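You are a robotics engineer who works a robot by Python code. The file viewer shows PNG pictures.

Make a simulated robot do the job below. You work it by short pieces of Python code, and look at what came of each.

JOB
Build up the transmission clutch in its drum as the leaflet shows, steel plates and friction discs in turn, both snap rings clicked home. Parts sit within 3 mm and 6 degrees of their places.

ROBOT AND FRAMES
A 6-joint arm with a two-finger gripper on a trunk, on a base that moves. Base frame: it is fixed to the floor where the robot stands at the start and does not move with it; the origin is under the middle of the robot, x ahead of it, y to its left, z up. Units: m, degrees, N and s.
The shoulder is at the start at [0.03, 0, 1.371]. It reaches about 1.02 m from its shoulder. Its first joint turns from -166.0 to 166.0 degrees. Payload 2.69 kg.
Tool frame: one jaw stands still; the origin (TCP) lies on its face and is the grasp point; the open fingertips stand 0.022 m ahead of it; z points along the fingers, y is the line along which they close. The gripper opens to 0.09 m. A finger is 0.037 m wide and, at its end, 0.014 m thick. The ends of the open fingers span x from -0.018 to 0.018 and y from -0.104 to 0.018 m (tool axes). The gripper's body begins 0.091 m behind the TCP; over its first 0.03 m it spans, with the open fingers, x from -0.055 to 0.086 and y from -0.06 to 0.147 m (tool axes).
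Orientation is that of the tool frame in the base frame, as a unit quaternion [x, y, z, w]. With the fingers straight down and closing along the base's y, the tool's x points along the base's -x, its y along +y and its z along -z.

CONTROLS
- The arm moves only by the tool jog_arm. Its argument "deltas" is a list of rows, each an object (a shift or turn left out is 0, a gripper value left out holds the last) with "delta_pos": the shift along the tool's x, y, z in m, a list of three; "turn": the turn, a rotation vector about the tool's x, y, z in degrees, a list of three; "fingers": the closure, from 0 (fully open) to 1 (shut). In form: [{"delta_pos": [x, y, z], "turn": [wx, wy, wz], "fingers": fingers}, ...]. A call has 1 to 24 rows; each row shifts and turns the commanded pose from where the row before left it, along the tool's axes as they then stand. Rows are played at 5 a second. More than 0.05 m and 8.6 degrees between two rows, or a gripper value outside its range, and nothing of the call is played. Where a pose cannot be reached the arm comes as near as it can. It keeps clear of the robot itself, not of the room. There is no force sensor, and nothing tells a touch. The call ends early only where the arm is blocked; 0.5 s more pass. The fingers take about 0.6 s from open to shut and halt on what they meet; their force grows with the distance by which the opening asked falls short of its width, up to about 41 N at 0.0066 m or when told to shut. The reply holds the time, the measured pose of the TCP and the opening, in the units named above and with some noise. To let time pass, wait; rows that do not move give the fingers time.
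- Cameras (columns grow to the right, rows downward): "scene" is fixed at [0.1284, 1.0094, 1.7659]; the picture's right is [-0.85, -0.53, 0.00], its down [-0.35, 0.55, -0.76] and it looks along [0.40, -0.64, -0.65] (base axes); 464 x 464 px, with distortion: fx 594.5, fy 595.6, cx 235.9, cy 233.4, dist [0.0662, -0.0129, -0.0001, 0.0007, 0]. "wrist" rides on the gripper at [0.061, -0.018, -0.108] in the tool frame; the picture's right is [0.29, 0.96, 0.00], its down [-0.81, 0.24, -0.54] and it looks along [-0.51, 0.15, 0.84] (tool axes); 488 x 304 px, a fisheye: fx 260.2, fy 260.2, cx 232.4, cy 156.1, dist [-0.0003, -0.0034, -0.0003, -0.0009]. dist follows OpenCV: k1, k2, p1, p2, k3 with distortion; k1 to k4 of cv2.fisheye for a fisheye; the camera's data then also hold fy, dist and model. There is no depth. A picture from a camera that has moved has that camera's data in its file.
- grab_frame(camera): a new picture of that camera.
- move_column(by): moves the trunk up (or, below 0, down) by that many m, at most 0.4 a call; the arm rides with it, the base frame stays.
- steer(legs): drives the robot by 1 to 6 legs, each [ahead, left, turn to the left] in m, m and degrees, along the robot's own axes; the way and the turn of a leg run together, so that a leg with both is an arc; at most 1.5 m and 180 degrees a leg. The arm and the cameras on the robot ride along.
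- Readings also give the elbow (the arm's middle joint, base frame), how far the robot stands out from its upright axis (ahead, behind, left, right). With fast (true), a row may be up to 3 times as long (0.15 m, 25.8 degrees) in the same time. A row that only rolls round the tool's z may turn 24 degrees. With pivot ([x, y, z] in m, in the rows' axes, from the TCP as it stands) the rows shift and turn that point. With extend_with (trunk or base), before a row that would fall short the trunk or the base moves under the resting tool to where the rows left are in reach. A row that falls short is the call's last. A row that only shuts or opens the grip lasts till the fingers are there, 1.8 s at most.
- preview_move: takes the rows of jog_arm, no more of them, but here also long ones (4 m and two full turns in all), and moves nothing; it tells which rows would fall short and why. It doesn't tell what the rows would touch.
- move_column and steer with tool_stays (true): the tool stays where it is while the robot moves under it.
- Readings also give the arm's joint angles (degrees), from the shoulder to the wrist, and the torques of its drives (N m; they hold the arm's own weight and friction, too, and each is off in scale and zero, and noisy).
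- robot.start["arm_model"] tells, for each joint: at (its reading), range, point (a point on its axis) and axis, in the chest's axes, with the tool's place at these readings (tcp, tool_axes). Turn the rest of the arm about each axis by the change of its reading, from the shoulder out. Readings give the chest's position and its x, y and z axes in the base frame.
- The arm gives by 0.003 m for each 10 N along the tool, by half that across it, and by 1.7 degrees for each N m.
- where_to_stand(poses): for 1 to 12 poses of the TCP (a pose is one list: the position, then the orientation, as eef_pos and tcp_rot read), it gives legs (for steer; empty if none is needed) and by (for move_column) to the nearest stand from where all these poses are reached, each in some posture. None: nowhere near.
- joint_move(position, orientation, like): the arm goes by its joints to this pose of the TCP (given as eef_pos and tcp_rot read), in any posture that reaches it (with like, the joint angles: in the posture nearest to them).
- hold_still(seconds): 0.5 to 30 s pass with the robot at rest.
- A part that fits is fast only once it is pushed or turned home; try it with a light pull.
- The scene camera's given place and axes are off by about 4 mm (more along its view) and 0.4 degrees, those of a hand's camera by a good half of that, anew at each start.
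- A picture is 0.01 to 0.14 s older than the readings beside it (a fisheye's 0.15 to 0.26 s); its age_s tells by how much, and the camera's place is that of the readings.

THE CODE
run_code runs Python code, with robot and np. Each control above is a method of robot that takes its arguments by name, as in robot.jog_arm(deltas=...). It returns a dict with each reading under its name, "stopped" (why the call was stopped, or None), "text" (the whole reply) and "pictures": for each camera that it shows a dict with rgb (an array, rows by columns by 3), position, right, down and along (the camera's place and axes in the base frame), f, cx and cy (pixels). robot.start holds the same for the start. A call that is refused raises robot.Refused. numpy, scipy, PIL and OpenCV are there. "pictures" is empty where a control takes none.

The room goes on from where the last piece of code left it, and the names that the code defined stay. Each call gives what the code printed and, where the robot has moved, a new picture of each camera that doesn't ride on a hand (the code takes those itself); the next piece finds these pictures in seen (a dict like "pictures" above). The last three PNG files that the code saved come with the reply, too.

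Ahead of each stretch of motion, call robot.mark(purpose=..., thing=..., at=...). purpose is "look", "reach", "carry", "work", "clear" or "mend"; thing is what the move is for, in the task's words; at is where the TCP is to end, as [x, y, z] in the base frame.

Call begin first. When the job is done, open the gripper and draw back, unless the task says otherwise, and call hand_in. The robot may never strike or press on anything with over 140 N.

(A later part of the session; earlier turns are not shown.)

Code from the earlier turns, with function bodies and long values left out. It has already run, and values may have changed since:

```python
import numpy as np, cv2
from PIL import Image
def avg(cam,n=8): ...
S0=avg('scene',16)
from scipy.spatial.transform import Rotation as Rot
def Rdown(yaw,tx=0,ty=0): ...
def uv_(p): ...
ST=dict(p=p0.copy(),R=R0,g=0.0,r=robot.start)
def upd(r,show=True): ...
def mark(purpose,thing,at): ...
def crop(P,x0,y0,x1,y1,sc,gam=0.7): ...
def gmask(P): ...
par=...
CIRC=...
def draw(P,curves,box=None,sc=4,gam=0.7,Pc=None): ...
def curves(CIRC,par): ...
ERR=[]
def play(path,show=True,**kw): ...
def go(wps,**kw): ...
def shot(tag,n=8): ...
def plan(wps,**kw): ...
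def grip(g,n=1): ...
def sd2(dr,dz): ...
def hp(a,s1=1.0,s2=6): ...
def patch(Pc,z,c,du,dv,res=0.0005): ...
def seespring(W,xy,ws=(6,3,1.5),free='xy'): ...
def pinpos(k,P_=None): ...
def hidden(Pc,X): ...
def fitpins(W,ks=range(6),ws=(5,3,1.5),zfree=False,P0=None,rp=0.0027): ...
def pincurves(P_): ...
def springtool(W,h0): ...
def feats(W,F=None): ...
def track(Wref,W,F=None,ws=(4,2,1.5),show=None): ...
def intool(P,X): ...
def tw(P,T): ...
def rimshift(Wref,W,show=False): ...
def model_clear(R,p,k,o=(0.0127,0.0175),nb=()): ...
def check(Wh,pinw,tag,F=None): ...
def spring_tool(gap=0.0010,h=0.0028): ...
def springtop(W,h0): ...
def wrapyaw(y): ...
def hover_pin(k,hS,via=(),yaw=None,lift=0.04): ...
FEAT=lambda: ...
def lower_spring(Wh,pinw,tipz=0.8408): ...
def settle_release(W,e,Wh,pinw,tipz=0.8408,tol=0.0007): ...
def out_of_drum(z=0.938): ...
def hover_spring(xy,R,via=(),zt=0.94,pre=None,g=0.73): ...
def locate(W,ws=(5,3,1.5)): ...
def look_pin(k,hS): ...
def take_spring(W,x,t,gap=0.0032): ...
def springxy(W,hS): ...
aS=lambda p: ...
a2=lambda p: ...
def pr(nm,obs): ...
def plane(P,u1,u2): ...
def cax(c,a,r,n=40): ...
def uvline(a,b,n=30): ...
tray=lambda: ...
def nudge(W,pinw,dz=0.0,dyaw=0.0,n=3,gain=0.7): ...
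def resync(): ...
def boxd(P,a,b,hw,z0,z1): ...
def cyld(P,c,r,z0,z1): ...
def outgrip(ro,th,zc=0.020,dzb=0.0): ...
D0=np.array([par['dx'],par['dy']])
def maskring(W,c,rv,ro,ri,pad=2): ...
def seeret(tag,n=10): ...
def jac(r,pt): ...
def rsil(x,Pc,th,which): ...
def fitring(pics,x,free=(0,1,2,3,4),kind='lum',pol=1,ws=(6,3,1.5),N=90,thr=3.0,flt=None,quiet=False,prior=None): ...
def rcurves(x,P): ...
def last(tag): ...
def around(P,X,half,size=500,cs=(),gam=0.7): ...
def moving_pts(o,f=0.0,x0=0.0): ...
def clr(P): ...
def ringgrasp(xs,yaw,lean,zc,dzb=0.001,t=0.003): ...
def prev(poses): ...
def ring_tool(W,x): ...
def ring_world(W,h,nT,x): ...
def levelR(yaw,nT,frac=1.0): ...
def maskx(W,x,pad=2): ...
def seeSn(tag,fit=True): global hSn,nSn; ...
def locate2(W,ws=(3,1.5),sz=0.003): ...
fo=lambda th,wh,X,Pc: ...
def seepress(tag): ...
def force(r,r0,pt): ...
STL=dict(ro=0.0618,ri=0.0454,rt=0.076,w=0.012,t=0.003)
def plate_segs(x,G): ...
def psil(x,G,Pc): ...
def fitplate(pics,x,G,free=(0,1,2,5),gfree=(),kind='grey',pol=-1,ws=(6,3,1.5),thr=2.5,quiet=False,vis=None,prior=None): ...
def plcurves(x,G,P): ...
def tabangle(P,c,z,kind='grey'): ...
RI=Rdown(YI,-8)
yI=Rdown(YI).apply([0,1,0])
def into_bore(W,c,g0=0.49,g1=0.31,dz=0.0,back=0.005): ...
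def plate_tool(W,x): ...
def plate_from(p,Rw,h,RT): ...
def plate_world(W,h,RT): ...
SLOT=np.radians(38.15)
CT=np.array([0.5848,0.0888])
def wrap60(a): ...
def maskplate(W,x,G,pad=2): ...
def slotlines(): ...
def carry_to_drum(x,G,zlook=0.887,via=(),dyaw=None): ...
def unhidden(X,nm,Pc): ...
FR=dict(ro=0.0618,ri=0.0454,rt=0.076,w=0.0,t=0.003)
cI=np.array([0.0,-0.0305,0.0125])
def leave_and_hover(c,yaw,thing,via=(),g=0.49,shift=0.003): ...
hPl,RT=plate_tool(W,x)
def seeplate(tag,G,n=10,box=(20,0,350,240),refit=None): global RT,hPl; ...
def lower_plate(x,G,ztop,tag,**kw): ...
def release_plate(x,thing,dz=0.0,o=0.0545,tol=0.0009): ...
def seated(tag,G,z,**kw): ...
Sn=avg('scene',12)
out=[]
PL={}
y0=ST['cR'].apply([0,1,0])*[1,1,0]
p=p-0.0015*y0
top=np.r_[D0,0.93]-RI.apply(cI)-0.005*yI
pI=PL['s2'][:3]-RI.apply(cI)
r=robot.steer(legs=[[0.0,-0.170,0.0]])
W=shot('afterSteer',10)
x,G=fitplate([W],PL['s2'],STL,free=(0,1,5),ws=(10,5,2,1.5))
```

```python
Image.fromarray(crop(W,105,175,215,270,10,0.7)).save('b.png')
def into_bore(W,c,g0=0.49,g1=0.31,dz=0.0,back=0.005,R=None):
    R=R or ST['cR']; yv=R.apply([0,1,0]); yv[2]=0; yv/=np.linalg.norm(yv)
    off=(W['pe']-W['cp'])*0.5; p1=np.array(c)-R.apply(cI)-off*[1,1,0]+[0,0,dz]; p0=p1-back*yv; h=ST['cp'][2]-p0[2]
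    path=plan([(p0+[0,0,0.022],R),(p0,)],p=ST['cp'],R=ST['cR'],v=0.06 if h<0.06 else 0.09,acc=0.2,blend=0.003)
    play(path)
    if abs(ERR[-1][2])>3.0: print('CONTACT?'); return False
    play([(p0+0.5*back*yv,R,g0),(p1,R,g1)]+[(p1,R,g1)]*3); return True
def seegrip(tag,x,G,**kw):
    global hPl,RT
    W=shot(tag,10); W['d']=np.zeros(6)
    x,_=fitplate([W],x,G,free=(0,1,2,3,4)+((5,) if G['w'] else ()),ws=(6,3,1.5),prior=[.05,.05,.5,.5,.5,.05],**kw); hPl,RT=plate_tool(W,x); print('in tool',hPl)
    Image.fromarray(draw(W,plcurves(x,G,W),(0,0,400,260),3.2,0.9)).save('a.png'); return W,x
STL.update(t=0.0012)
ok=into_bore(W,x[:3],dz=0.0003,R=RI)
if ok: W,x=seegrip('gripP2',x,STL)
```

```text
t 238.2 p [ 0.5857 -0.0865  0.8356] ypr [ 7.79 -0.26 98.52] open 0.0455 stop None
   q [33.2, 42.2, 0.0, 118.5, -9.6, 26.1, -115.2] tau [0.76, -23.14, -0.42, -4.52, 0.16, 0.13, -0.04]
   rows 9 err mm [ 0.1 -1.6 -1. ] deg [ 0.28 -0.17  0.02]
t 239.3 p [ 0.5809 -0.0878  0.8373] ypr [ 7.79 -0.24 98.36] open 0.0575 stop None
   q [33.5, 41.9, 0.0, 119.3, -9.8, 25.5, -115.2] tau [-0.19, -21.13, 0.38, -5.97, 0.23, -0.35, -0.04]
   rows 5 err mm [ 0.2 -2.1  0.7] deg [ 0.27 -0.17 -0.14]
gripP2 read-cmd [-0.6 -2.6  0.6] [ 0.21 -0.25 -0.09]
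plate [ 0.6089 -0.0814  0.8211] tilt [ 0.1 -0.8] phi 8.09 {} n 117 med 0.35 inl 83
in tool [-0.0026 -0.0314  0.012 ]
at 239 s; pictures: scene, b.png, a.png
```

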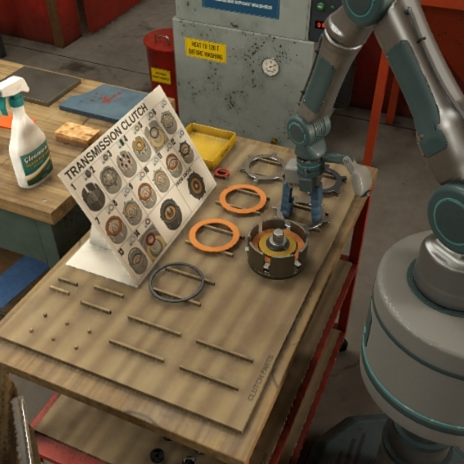

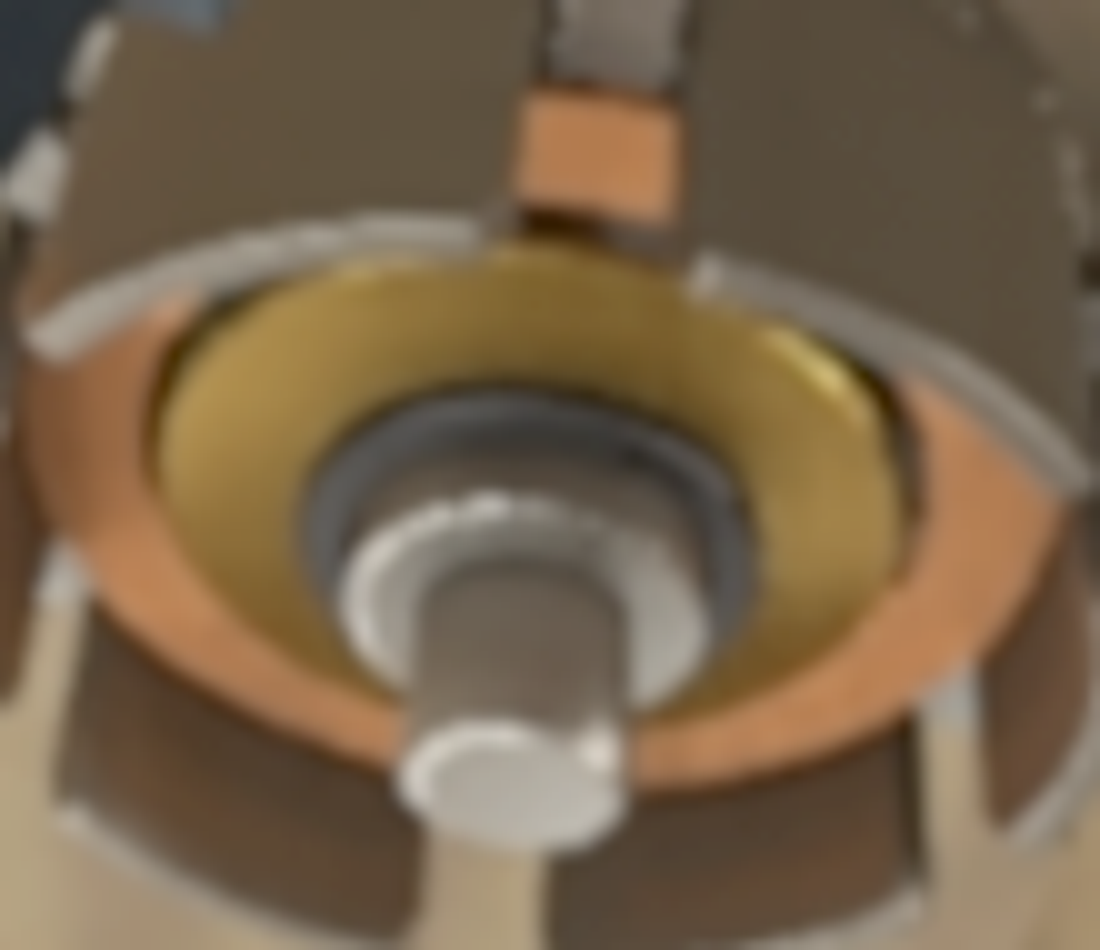

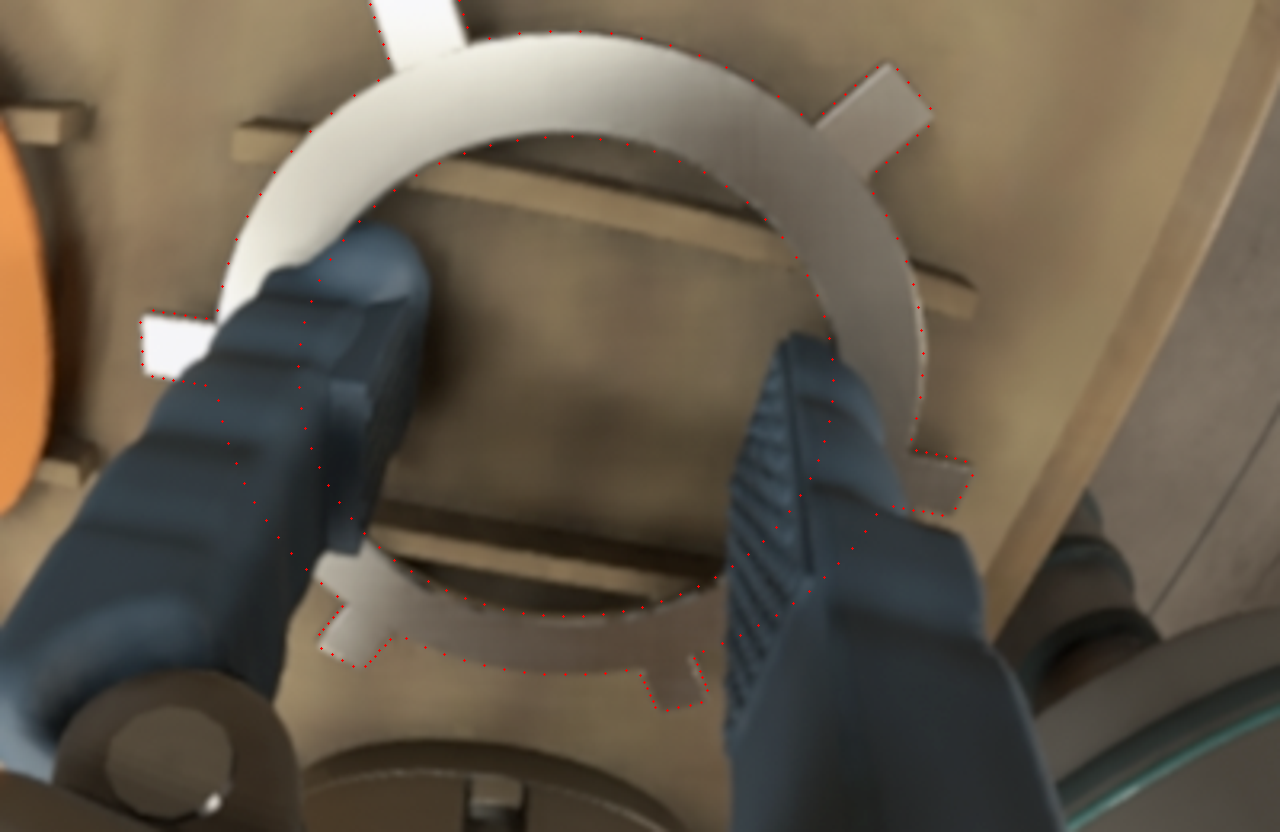

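```python
p=ST['cp']; grip(0.27,2)
mark('carry','steel plate',np.r_[CT,0.871]-Rdown(68.5,-8).apply(hPl))
dy=wrap60(SLOT-x[5]); dy=dy-np.pi/3 if dy>0 else dy; print(np.degrees(dy))
carry_to_drum(x,STL,zlook=0.887,via=[(p+[0,0,0.075],),(p+[0,0.025,0.1],)],dyaw=dy)
W,x=seeplate('overP2',STL,refit=dict(kind='grey'))
```

```text
t 244.7 p [ 0.5811 -0.0877  0.8373] ypr [ 7.89 -0.01 98.37] open 0.0595 stop None
   q [33.3, 41.9, 0.0, 119.3, -10.3, 25.6, -114.6] tau [0.49, -21.38, 0.02, -5.15, 0.15, -0.27, 0.07]
   rows 2 err mm [ 0.4 -2.   0.7] deg [ 0.02 -0.11 -0.13]
-29.936820622686486
t 247.8 p [0.5562 0.0982 0.9029] ypr [ 7.83  0.08 68.6 ] open 0.0603 stop None
   q [12.4, 28.0, 0.0, 132.5, 4.9, 26.9, -77.9] tau [0.15, -18.01, 0.04, -4.45, 0.21, 0.26, 0.13]
   rows 13 err mm [-0.3  1.  -0.4] deg [-0.13 -0.13  0.03]
overP2 read-cmd [ 0.3  1.1 -0.5] [-0.09 -0.13  0.04]
plate [0.5861 0.0886 0.8867] tilt [-0.3 -1.2] phi -20.54 {} n 118 med 0.28 inl 86
   shift in grip mm [ 0.9 -1.4 -0.3] [ 0.6 -0.3 -1.2]
locate d [-0.2 -0.8 -0.2] n [6, 28, 80] med 0.31
locate2 d [-0.2 -0.9 -0.2] [-0.01 -0.   -0.  ] n [8, 34, 50] med 0.27
part [0.5849 0.0891 0.8864] target-part mm [-0.1 -0.3] tab err deg -0.13 tilt [-0.5 -0.5]
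at 248 s; pictures: scene, a.png
```

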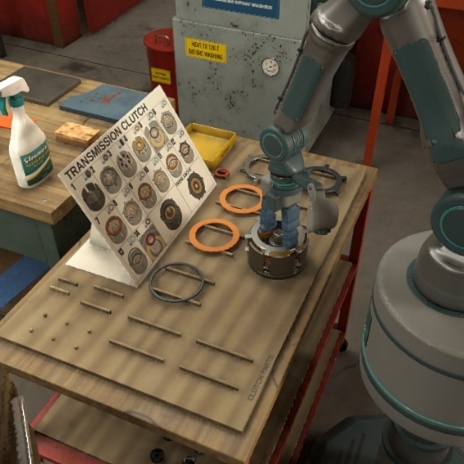

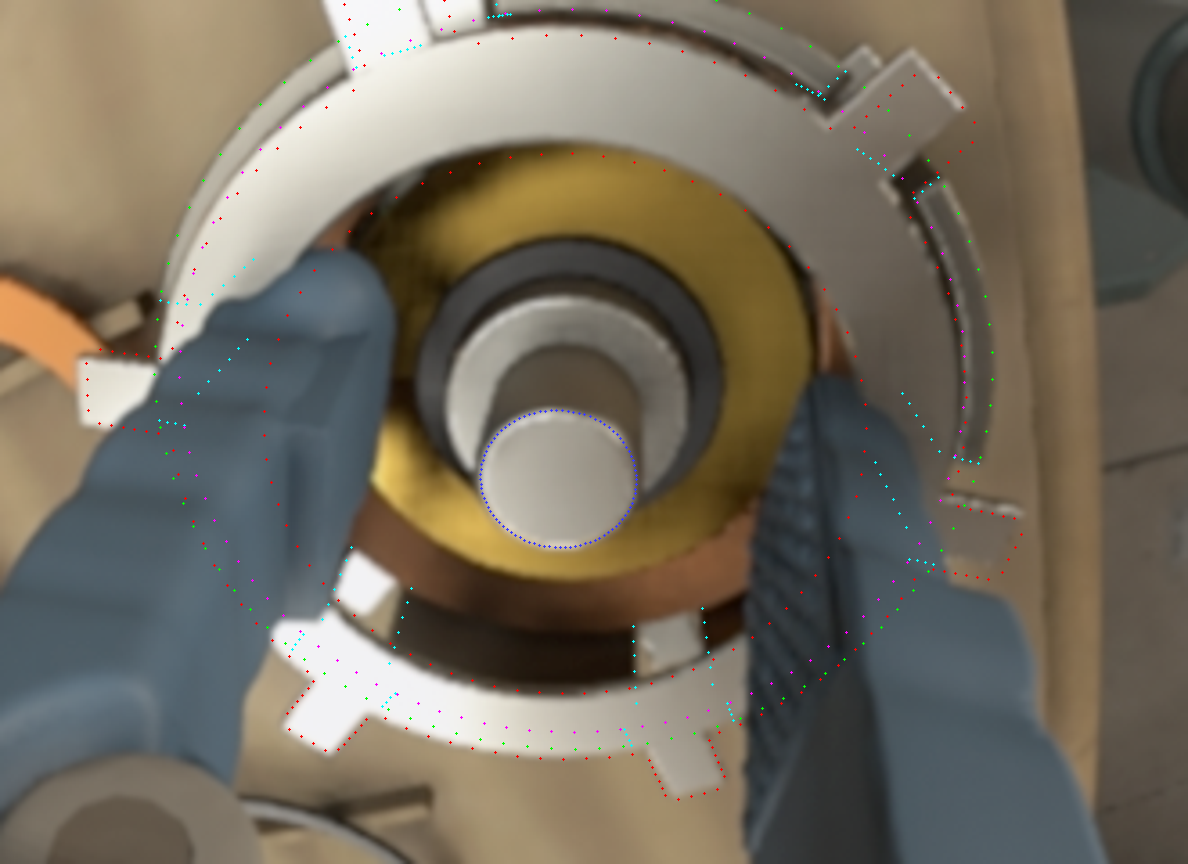

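```python
W['mask']=gmask(W); x=plate_world(W,hPl,RT); x[5]+=np.radians(1.3); x[:2]+=[0.001,-0.0013]
xg,_=fitplate([W],x,STL,free=(0,1,2,3,4,5),ws=(4,2,1.5),kind='grey',prior=[.05,.05,.5,.5,.5,.05])
xl,_=fitplate([W],xg,STL,free=(0,1,2,3,4,5),ws=(2,1.5),kind='lum',pol=0,prior=[.05,.05,.5,.5,.5,.05])
x=(xg+xl)/2; hPl,RT=plate_tool(W,x); print(hPl,(CT-x[:2])*1000,np.degrees(wrap60(SLOT-x[5])))
Image.fromarray(draw(W,plcurves(x,STL,W),(10,0,320,235),4.5,0.8)).save('a.png')
```

```text
plate [0.586  0.0876 0.8865] tilt [-0.2 -1.2] phi -20.46 {} n 123 med 0.34 inl 86
plate [0.5858 0.0878 0.8867] tilt [-0.5 -1. ] phi -20.37 {} n 144 med 0.42 inl 86
[-0.0016 -0.0328  0.0117] [-1.1312  1.1103] -1.4316850618501884
at 248 s; pictures: a.png
```

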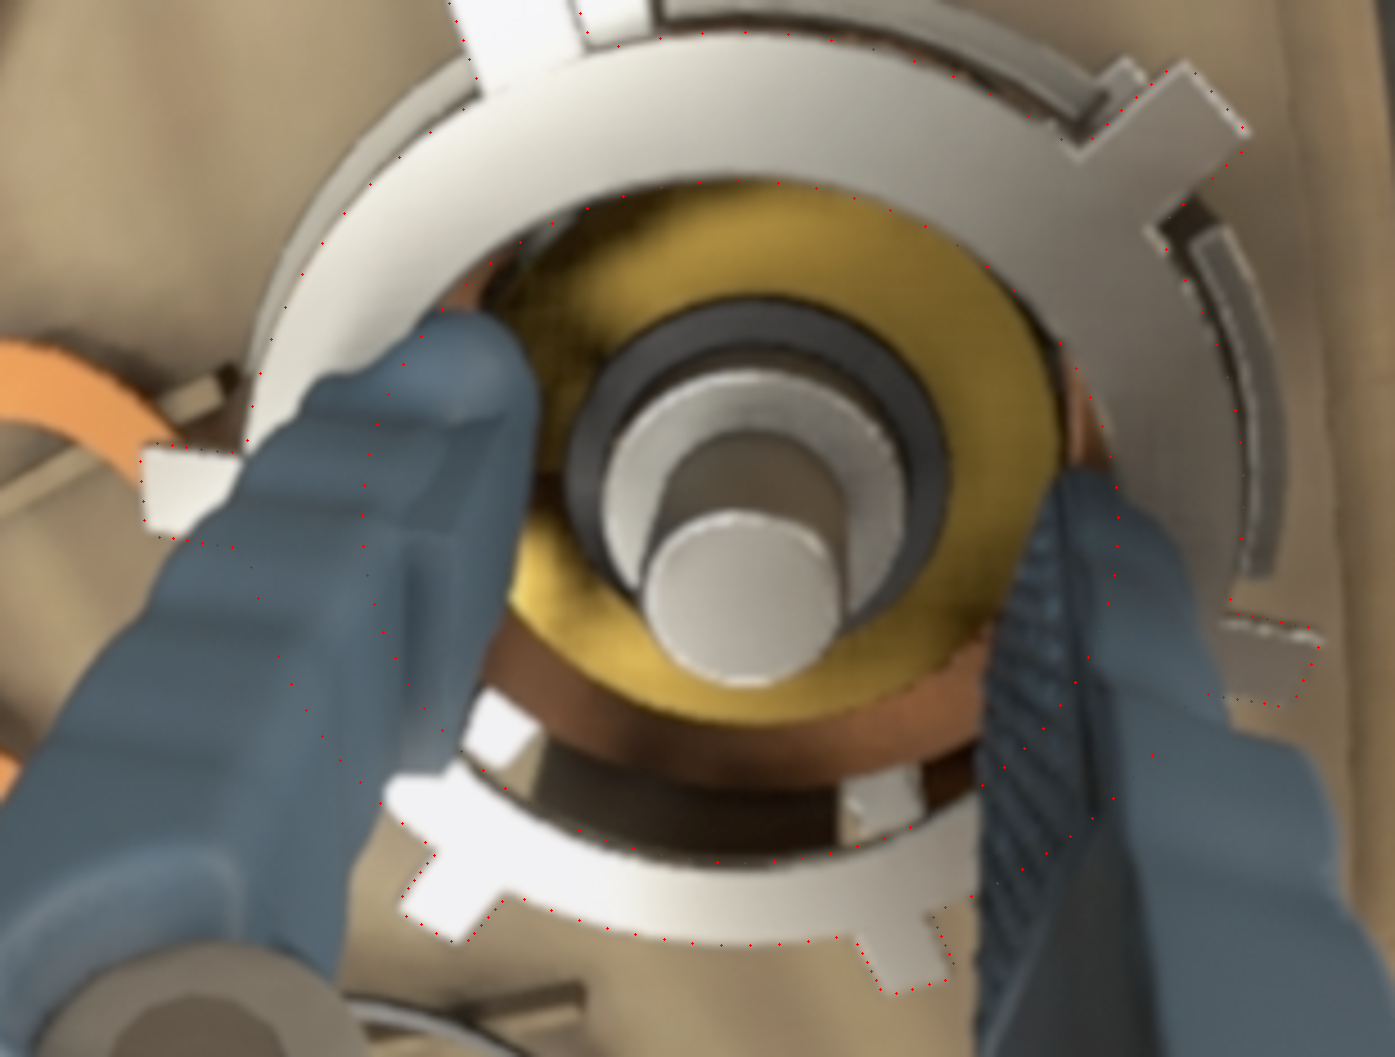

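```python
W,x=lower_plate(x,STL,0.8718,'inP2',refit=dict(kind='grey'))
if np.linalg.norm(CT-x[:2])<0.002 and abs(x[2]-0.8718)<0.0025 and abs(wrap60(SLOT-x[5]))<np.radians(1.0):
    release_plate(x,'steel plate'); W,xa=seated('relP2',STL,0.853,kind='lum',pol=0)
```

```text
t 249.0 p [0.5547 0.0986 0.8877] ypr [ 8.01  0.03 67.45] open 0.0603 stop None
   q [12.2, 30.3, 0.0, 132.4, 5.7, 24.9, -77.4] tau [0.18, -19.75, 0.37, -5.22, -0.03, -0.02, -0.06]
   rows 4 err mm [-1.  -0.2 -0.8] deg [-0.02  0.02  0.03]
inP2 read-cmd [-0.2  0.3 -0.6] [-0.03  0.02  0.02]
plate [0.5848 0.0886 0.8721] tilt [-0.5 -0.9] phi -21.68 {} n 95 med 0.45 inl 57
   shift in grip mm [ 0.  -0.2 -0.3] [-0.   0.2  0.1]
locate d [ 0.7 -0.1  0.1] n [52, 44, 80] med 0.32
locate2 d [ 0.6 -0.2  0.3] [-0.    0.02  0.  ] n [65, 51, 50] med 0.3
part [0.5851 0.0886 0.8721] target-part mm [-0.3  0.2] tab err deg -0.27 tilt [-0.3 -0.9]
t 250.8 p [0.5559 0.0992 0.8882] ypr [ 7.51  0.11 67.2 ] open 0.0549 stop None
   q [12.2, 30.0, 0.0, 132.6, 5.3, 24.5, -77.0] tau [0.47, -17.6, -0.2, -2.72, 0.18, 0.48, 0.0]
   rows 3 err mm [ 0.2  0.4 -0.3] deg [-0.29 -0.41 -0.22]
relP2 read-cmd [0.5 0.1 0.1] [-0.25 -0.4  -0.07]
locate d [ 1.6 -0.1 -0.8] n [51, 43, 80] med 0.32
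locate2 d [ 1.5 -0.1 -0.8] [-0.01  0.02  0.  ] n [64, 52, 50] med 0.31
plate [0.5851 0.0877 0.8523] tilt [ 0.5 -0.1] phi 37.88 {} n 119 med 0.38 inl 78
at 251 s; pictures: scene, a.png, b.png
```

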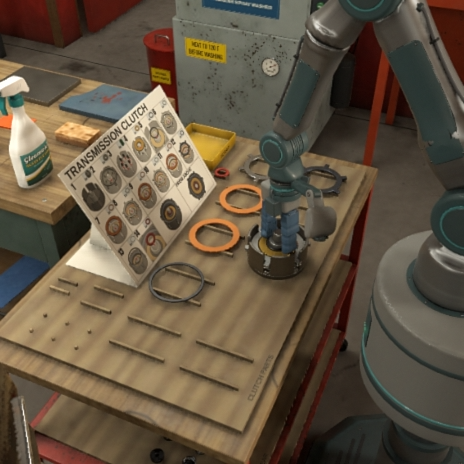

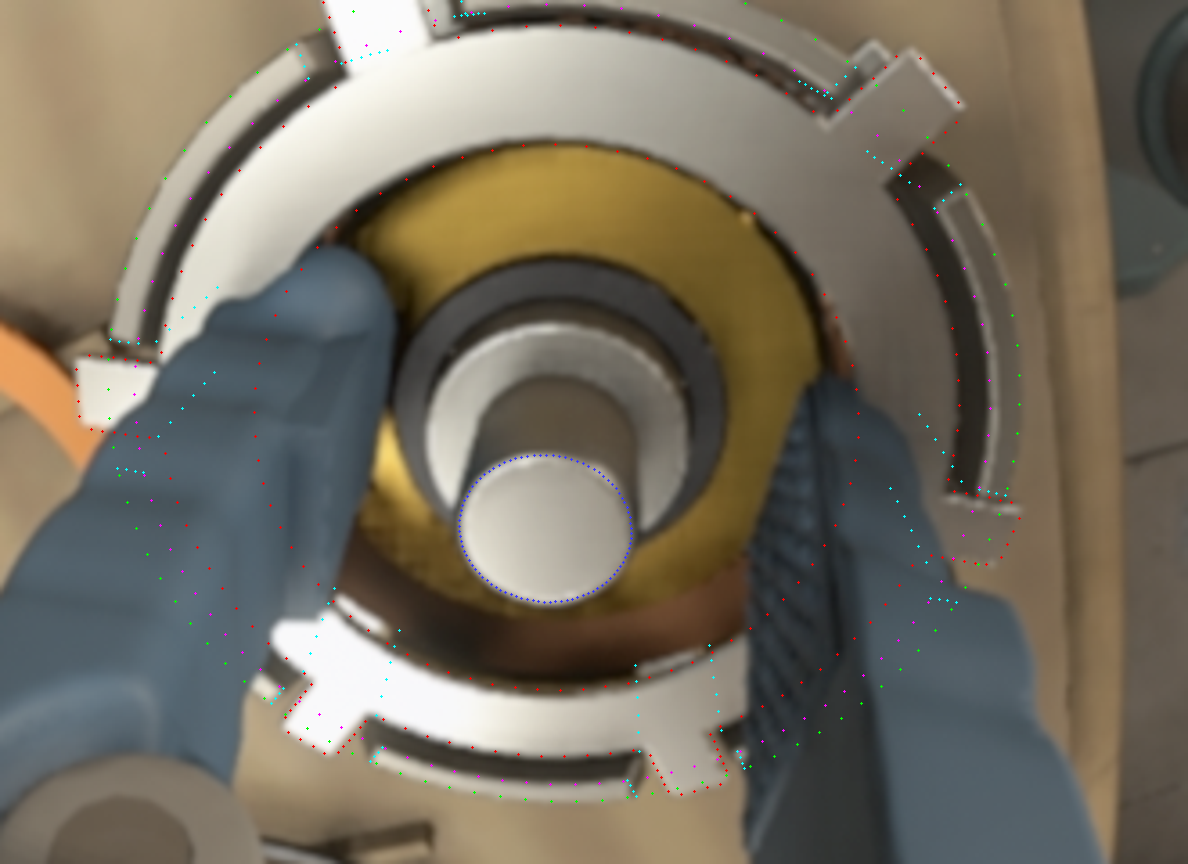

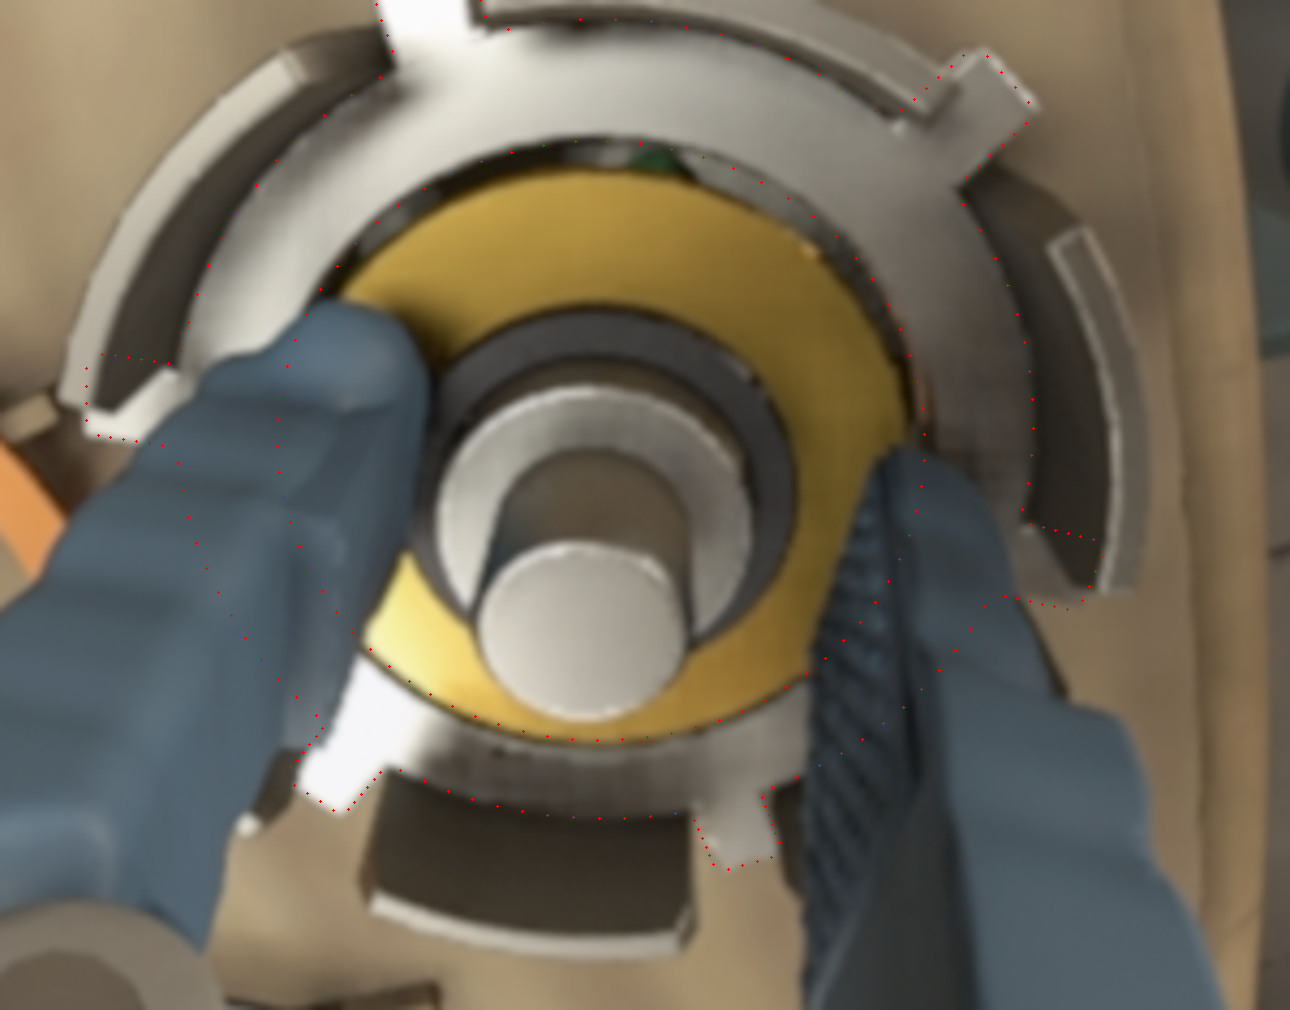

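```python
f2=np.r_[par['f2x'],par['f2y'],0.8197,0,0,0]
W=leave_and_hover(f2,98.5,'friction disc',shift=0.0025)
x,G=fitplate([W],f2,FR,free=(0,1),kind='or',ws=(8,4,2,1.5)); print(intool(W,x[:3]))
Image.fromarray(draw(W,plcurves(x,FR,W),(0,0,400,260),3.0,1.0)).save('b.png')
```

```text
t 253.0 p [0.726  0.1006 0.8759] ypr [ 7.97  0.06 98.54] open 0.045 stop None
   q [9.0, 44.7, 0.0, 100.8, -2.0, 42.2, -98.4] tau [0.12, -25.94, -0.18, -6.68, 0.11, 0.1, 0.11]
   rows 9 err mm [-1.1  1.6 -0.4] deg [-0.05 -0.04  0.04]
hovPl read-cmd [-1.4  0.8 -0.7] [-0.02  0.01  0.06]
plate [0.7497 0.1029 0.8197] tilt [0. 0.] phi 0.0 {} n 97 med 0.6 inl 48
[ 0.0004 -0.0317  0.052 ]
at 253 s; pictures: scene, b.png
```

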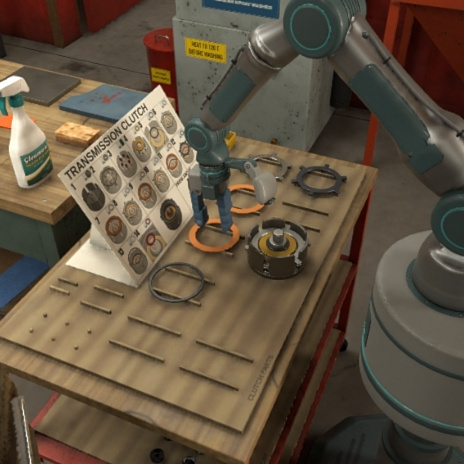

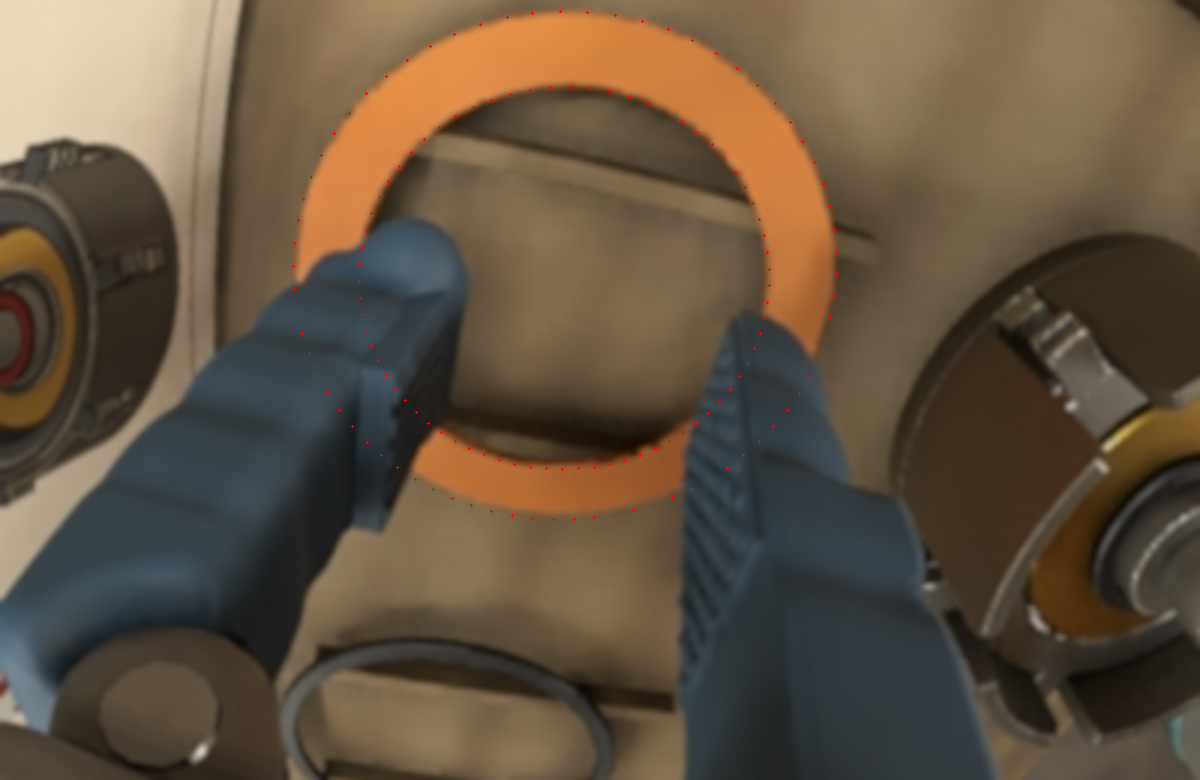

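```python
x,G=fitplate([W],x,FR,free=(0,1,2),kind='or',ws=(3,1.5)); print(intool(W,x[:3]))
c=x[:3].copy(); c[2]=(x[2]+0.8197)/2
ok=into_bore(W,c,dz=0.0003)
if ok: W,x=seegrip('gripF2',x,FR,kind='or')
```

```text
plate [0.7496 0.103  0.8171] tilt [0. 0.] phi 0.0 {} n 103 med 0.14 inl 98
[ 0.0004 -0.0321  0.0545]
t 254.5 p [0.7258 0.1005 0.837 ] ypr [ 7.81  0.06 98.7 ] open 0.045 stop None
   q [9.0, 49.1, 0.0, 100.1, -2.1, 38.4, -98.3] tau [-0.15, -25.12, 0.03, -5.43, 0.02, 0.24, 0.06]
   rows 5 err mm [-1.4  1.4  1.7] deg [-0.03 -0.2   0.2 ]
t 255.6 p [0.7213 0.0981 0.8366] ypr [ 7.72 -0.01 98.54] open 0.0581 stop None
   q [9.2, 48.6, 0.0, 101.3, -2.2, 37.4, -98.4] tau [0.2, -24.93, 0.27, -6.86, 0.12, 0.01, 0.09]
   rows 5 err mm [-0.9 -0.3  1.3] deg [ 0.05 -0.27  0.04]
gripF2 read-cmd [-1.2 -1.4  1. ] [ 0.05 -0.33  0.08]
plate [0.7498 0.1017 0.8196] tilt [0.  0.1] phi 0.0 {} n 97 med 0.15 inl 82
in tool [-0.0004 -0.0312  0.0127]
at 256 s; pictures: scene, a.png
```

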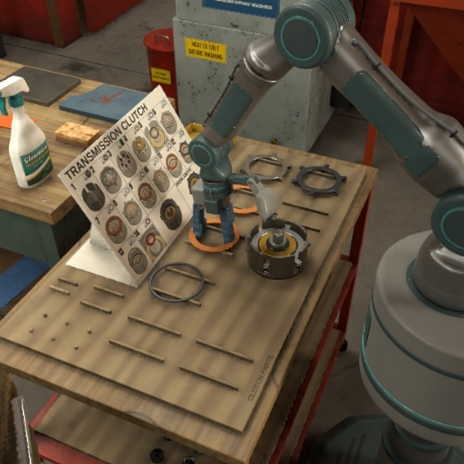

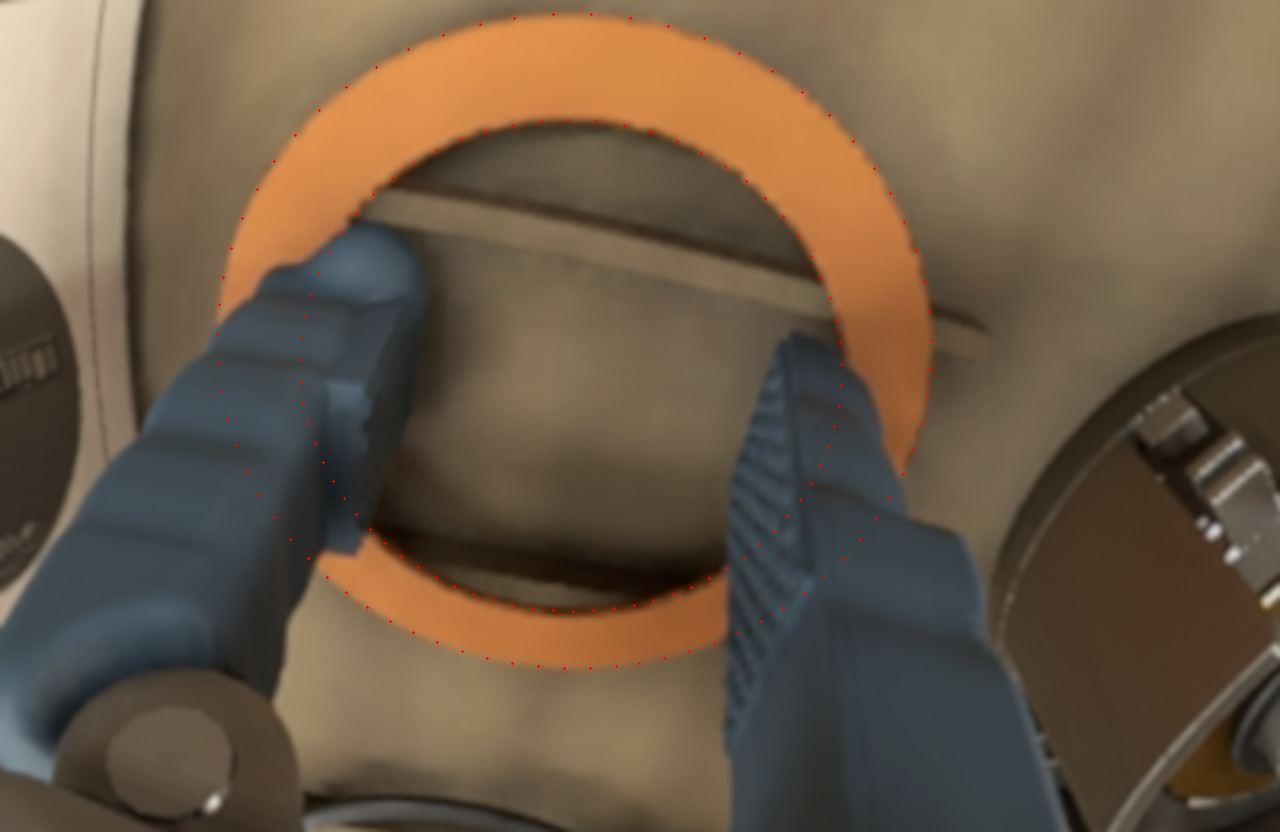

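```python
def place(x,G,thing,zrel,zseat,via,dyaw,refit,seat,o=0.0552):
    mark('carry',thing,np.r_[CT,zrel]-(Rot.from_rotvec([0,0,dyaw])*ST['cR']).apply(hPl))
    carry_to_drum(x,G,zlook=0.887,via=via,dyaw=dyaw)
    W,x=seeplate('over',G,refit=refit)
    if np.linalg.norm(CT-x[:2])>0.004: print('LOOK'); return W,x
    W,x=lower_plate(x,G,zrel,'in',refit=refit)
    if np.linalg.norm(CT-x[:2])<0.002 and abs(x[2]-zrel)<0.0025 and (not G['w'] or abs(wrap60(SLOT-x[5]))<np.radians(1.0)):
        release_plate(x,thing,o=o); return seated('rel',G,zseat,**seat)
    print('NOT RELEASED'); return W,x
p=ST['cp']
W,xa=place(x,FR,'friction disc',0.8725,0.8555,[(p+[0,0,0.075],),(p+[-0.025,0,0.1],)],0.0,dict(kind='or'),dict(kind='or'))
```

```text
t 258.5 p [0.556  0.0846 0.9039] ypr [ 7.74  0.15 98.55] open 0.0581 stop None
   q [11.9, 27.9, 0.0, 132.5, -3.7, 27.1, -99.5] tau [0.59, -19.2, -0.25, -4.43, 0.1, 0.29, 0.11]
   rows 12 err mm [-0.   0.5 -0. ] deg [-0.11 -0.28  0.05]
over read-cmd [-0.8 -0.2  0.2] [ 0.03 -0.23  0.09]
plate [0.5842 0.0886 0.8876] tilt [-0.2 -0. ] phi 0.01 {} n 96 med 0.2 inl 88
   shift in grip mm [ 0.1 -0.1 -0.3] [0.1 0.2 0. ]
locate d [-0.1  0.4 -1.3] n [34, 80] med 0.5
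locate2 d [ 0.   0.5 -2.1] [-0.01 -0.    0.  ] n [6, 41, 50] med 0.5
part [0.5842 0.0891 0.8855] target-part mm [ 0.6 -0.3] tab err deg -21.86 tilt [-0.2 -0. ]
t 259.5 p [0.5558 0.084  0.8906] ypr [ 7.74  0.15 98.55] open 0.0581 stop None
   q [11.9, 29.9, 0.0, 132.3, -4.0, 25.4, -99.2] tau [0.13, -18.97, 0.05, -4.95, 0.05, 0.08, -0.03]
   rows 4 err mm [-0.7  0.1 -0.3] deg [-0.11 -0.28  0.05]
in read-cmd [-0.5 -0.1 -0.2] [-0.04 -0.19  0.08]
plate [0.5851 0.0885 0.8742] tilt [0.  0.1] phi -0.0 {} n 97 med 0.15 inl 89
   shift in grip mm [-0.1 -0.   0. ] [-0.1 -0.3 -0. ]
locate d [-0.4  0.6  0.6] n [53, 51, 80] med 0.55
locate2 d [-0.4  0.5  0.9] [0.   0.02 0.  ] n [61, 49, 50] med 0.42
part [0.5847 0.0891 0.875 ] target-part mm [ 0.1 -0.3] tab err deg -21.85 tilt [0.  0.2]
NOT RELEASED
at 260 s; pictures: scene, a.png
```

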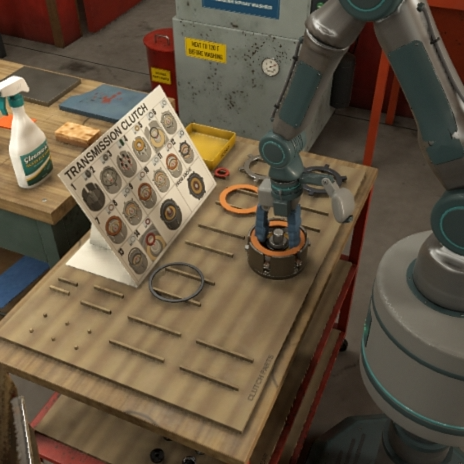

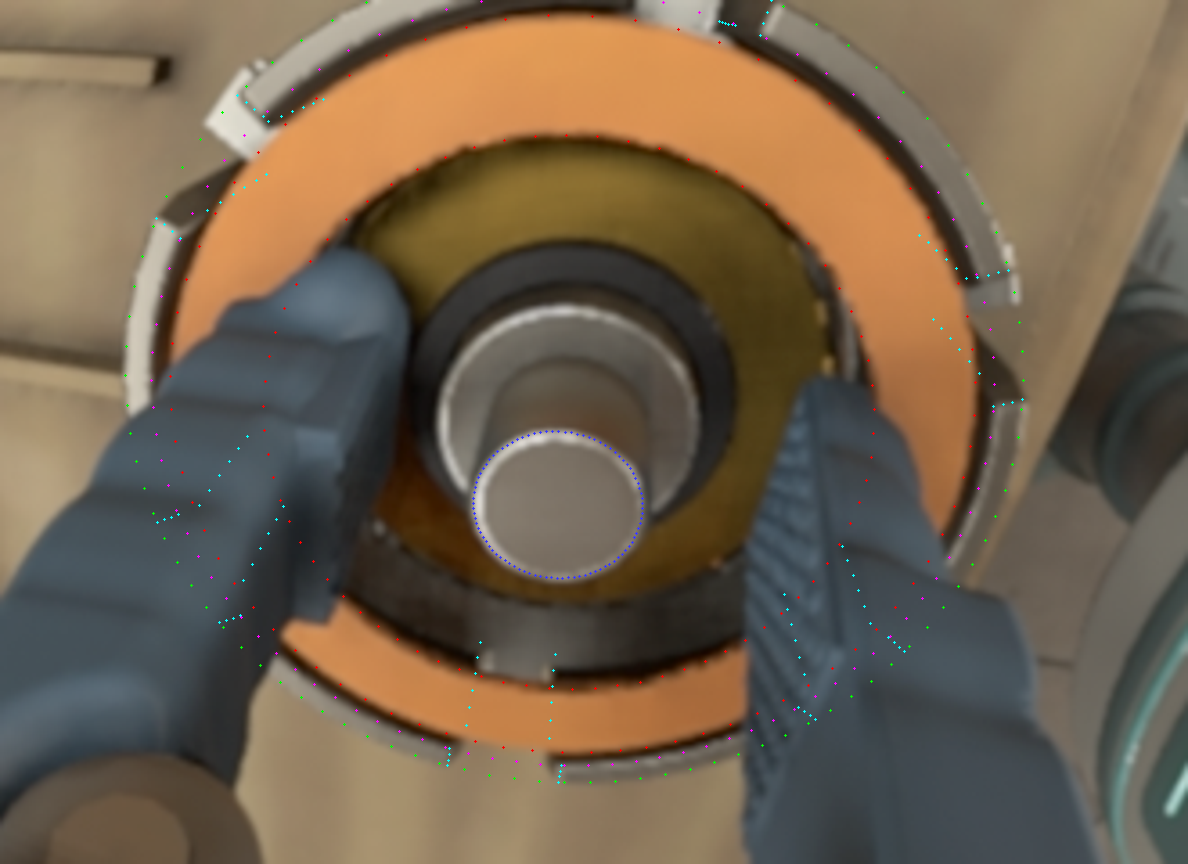

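```python
release_plate(xa,'friction disc',dz=-0.002,o=0.0552); W,xa=seated('relF2',FR,0.8555,kind='or')
def place(x,G,thing,zrel,zseat,via,dyaw,refit,seat,o=0.0552):
    mark('carry',thing,np.r_[CT,zrel]-(Rot.from_rotvec([0,0,dyaw])*ST['cR']).apply(hPl))
    carry_to_drum(x,G,zlook=0.887,via=via,dyaw=dyaw)
    W,x=seeplate('over',G,refit=refit); x[2]-=W['d'][2]
    if np.linalg.norm(CT-x[:2])>0.004: print('LOOK'); return W,x
    W,x=lower_plate(x,G,zrel,'in',refit=refit)
    if np.linalg.norm(CT-x[:2])<0.002 and abs(x[2]-zrel)<0.0025 and (not G['w'] or abs(wrap60(SLOT-x[5]))<np.radians(1.0)):
        release_plate(x,thing,o=o); return seated('rel',G,zseat,**seat)
    print('NOT RELEASED'); return W,x
```

```text
t 261.8 p [0.5572 0.084  0.8894] ypr [ 7.9   0.14 98.55] open 0.055 stop None
   q [11.8, 30.2, 0.0, 132.0, -4.4, 25.4, -98.7] tau [0.32, -18.32, -0.43, -3.29, 0.11, 0.84, -0.01]
   rows 3 err mm [0.7 0.1 0.5] deg [-0.13 -0.12  0.05]
relF2 read-cmd [ 0.7 -0.4  0.4] [-0.12 -0.06  0.07]
locate d [-0.6  0.9 -1.1] n [58, 58, 80] med 0.56
locate2 d [-0.7  0.9 -1.1] [-0.    0.03  0.  ] n [72, 52, 50] med 0.46
plate [0.5834 0.0881 0.8632] tilt [-1.7  7.6] phi 38.15 {} n 96 med 0.35 inl 67
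at 262 s; pictures: scene, b.png
```

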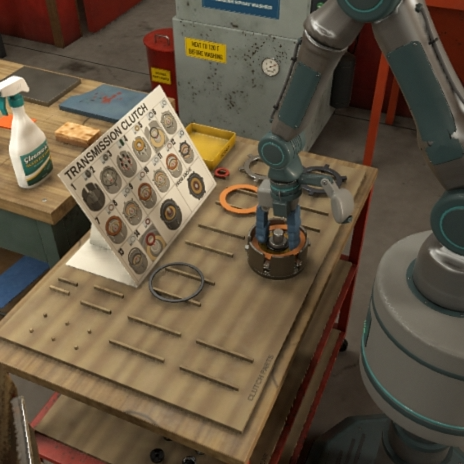

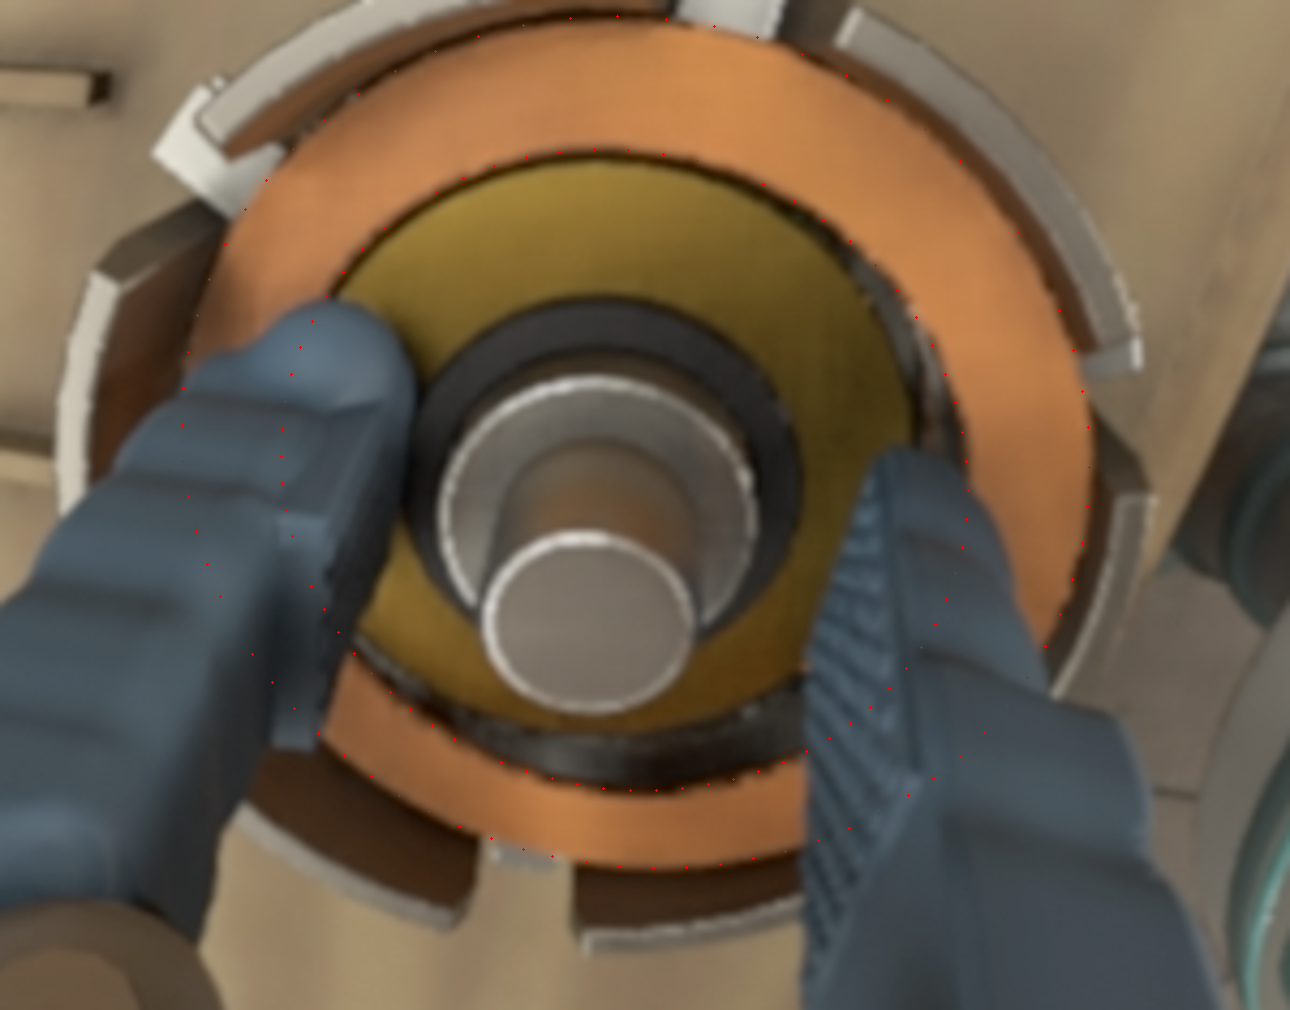

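```python
p=ST['cp']; R=ST['cR']; g=ST['g']; y0=R.apply([0,1,0])*[1,1,0]
play([(p-0.002*y0,R,g),(p-0.004*y0,R,g),(p-0.004*y0,R,g)])
W,xa=seated('relF2b',FR,0.8565,kind='or')
```

```text
t 262.6 p [0.559  0.0847 0.8892] ypr [ 8.06  0.13 98.54] open 0.055 stop None
   q [11.7, 30.4, 0.0, 131.5, -4.3, 26.0, -98.7] tau [1.12, -18.73, 0.27, -5.05, 0.15, 0.12, -0.01]
   rows 3 err mm [-1.5  0.2  0.3] deg [-0.14  0.04  0.04]
relF2b read-cmd [-2.2  0.1  0.2] [-0.09  0.08  0.11]
locate d [0.3 0.4 0.1] n [58, 57, 80] med 0.54
locate2 d [0.2 0.3 0.3] [-0.    0.02  0.  ] n [73, 52, 50] med 0.4
plate [0.5842 0.0882 0.8552] tilt [0.6 0.2] phi 38.15 {} n 98 med 0.37 inl 70
at 263 s; pictures: scene, b.png
```

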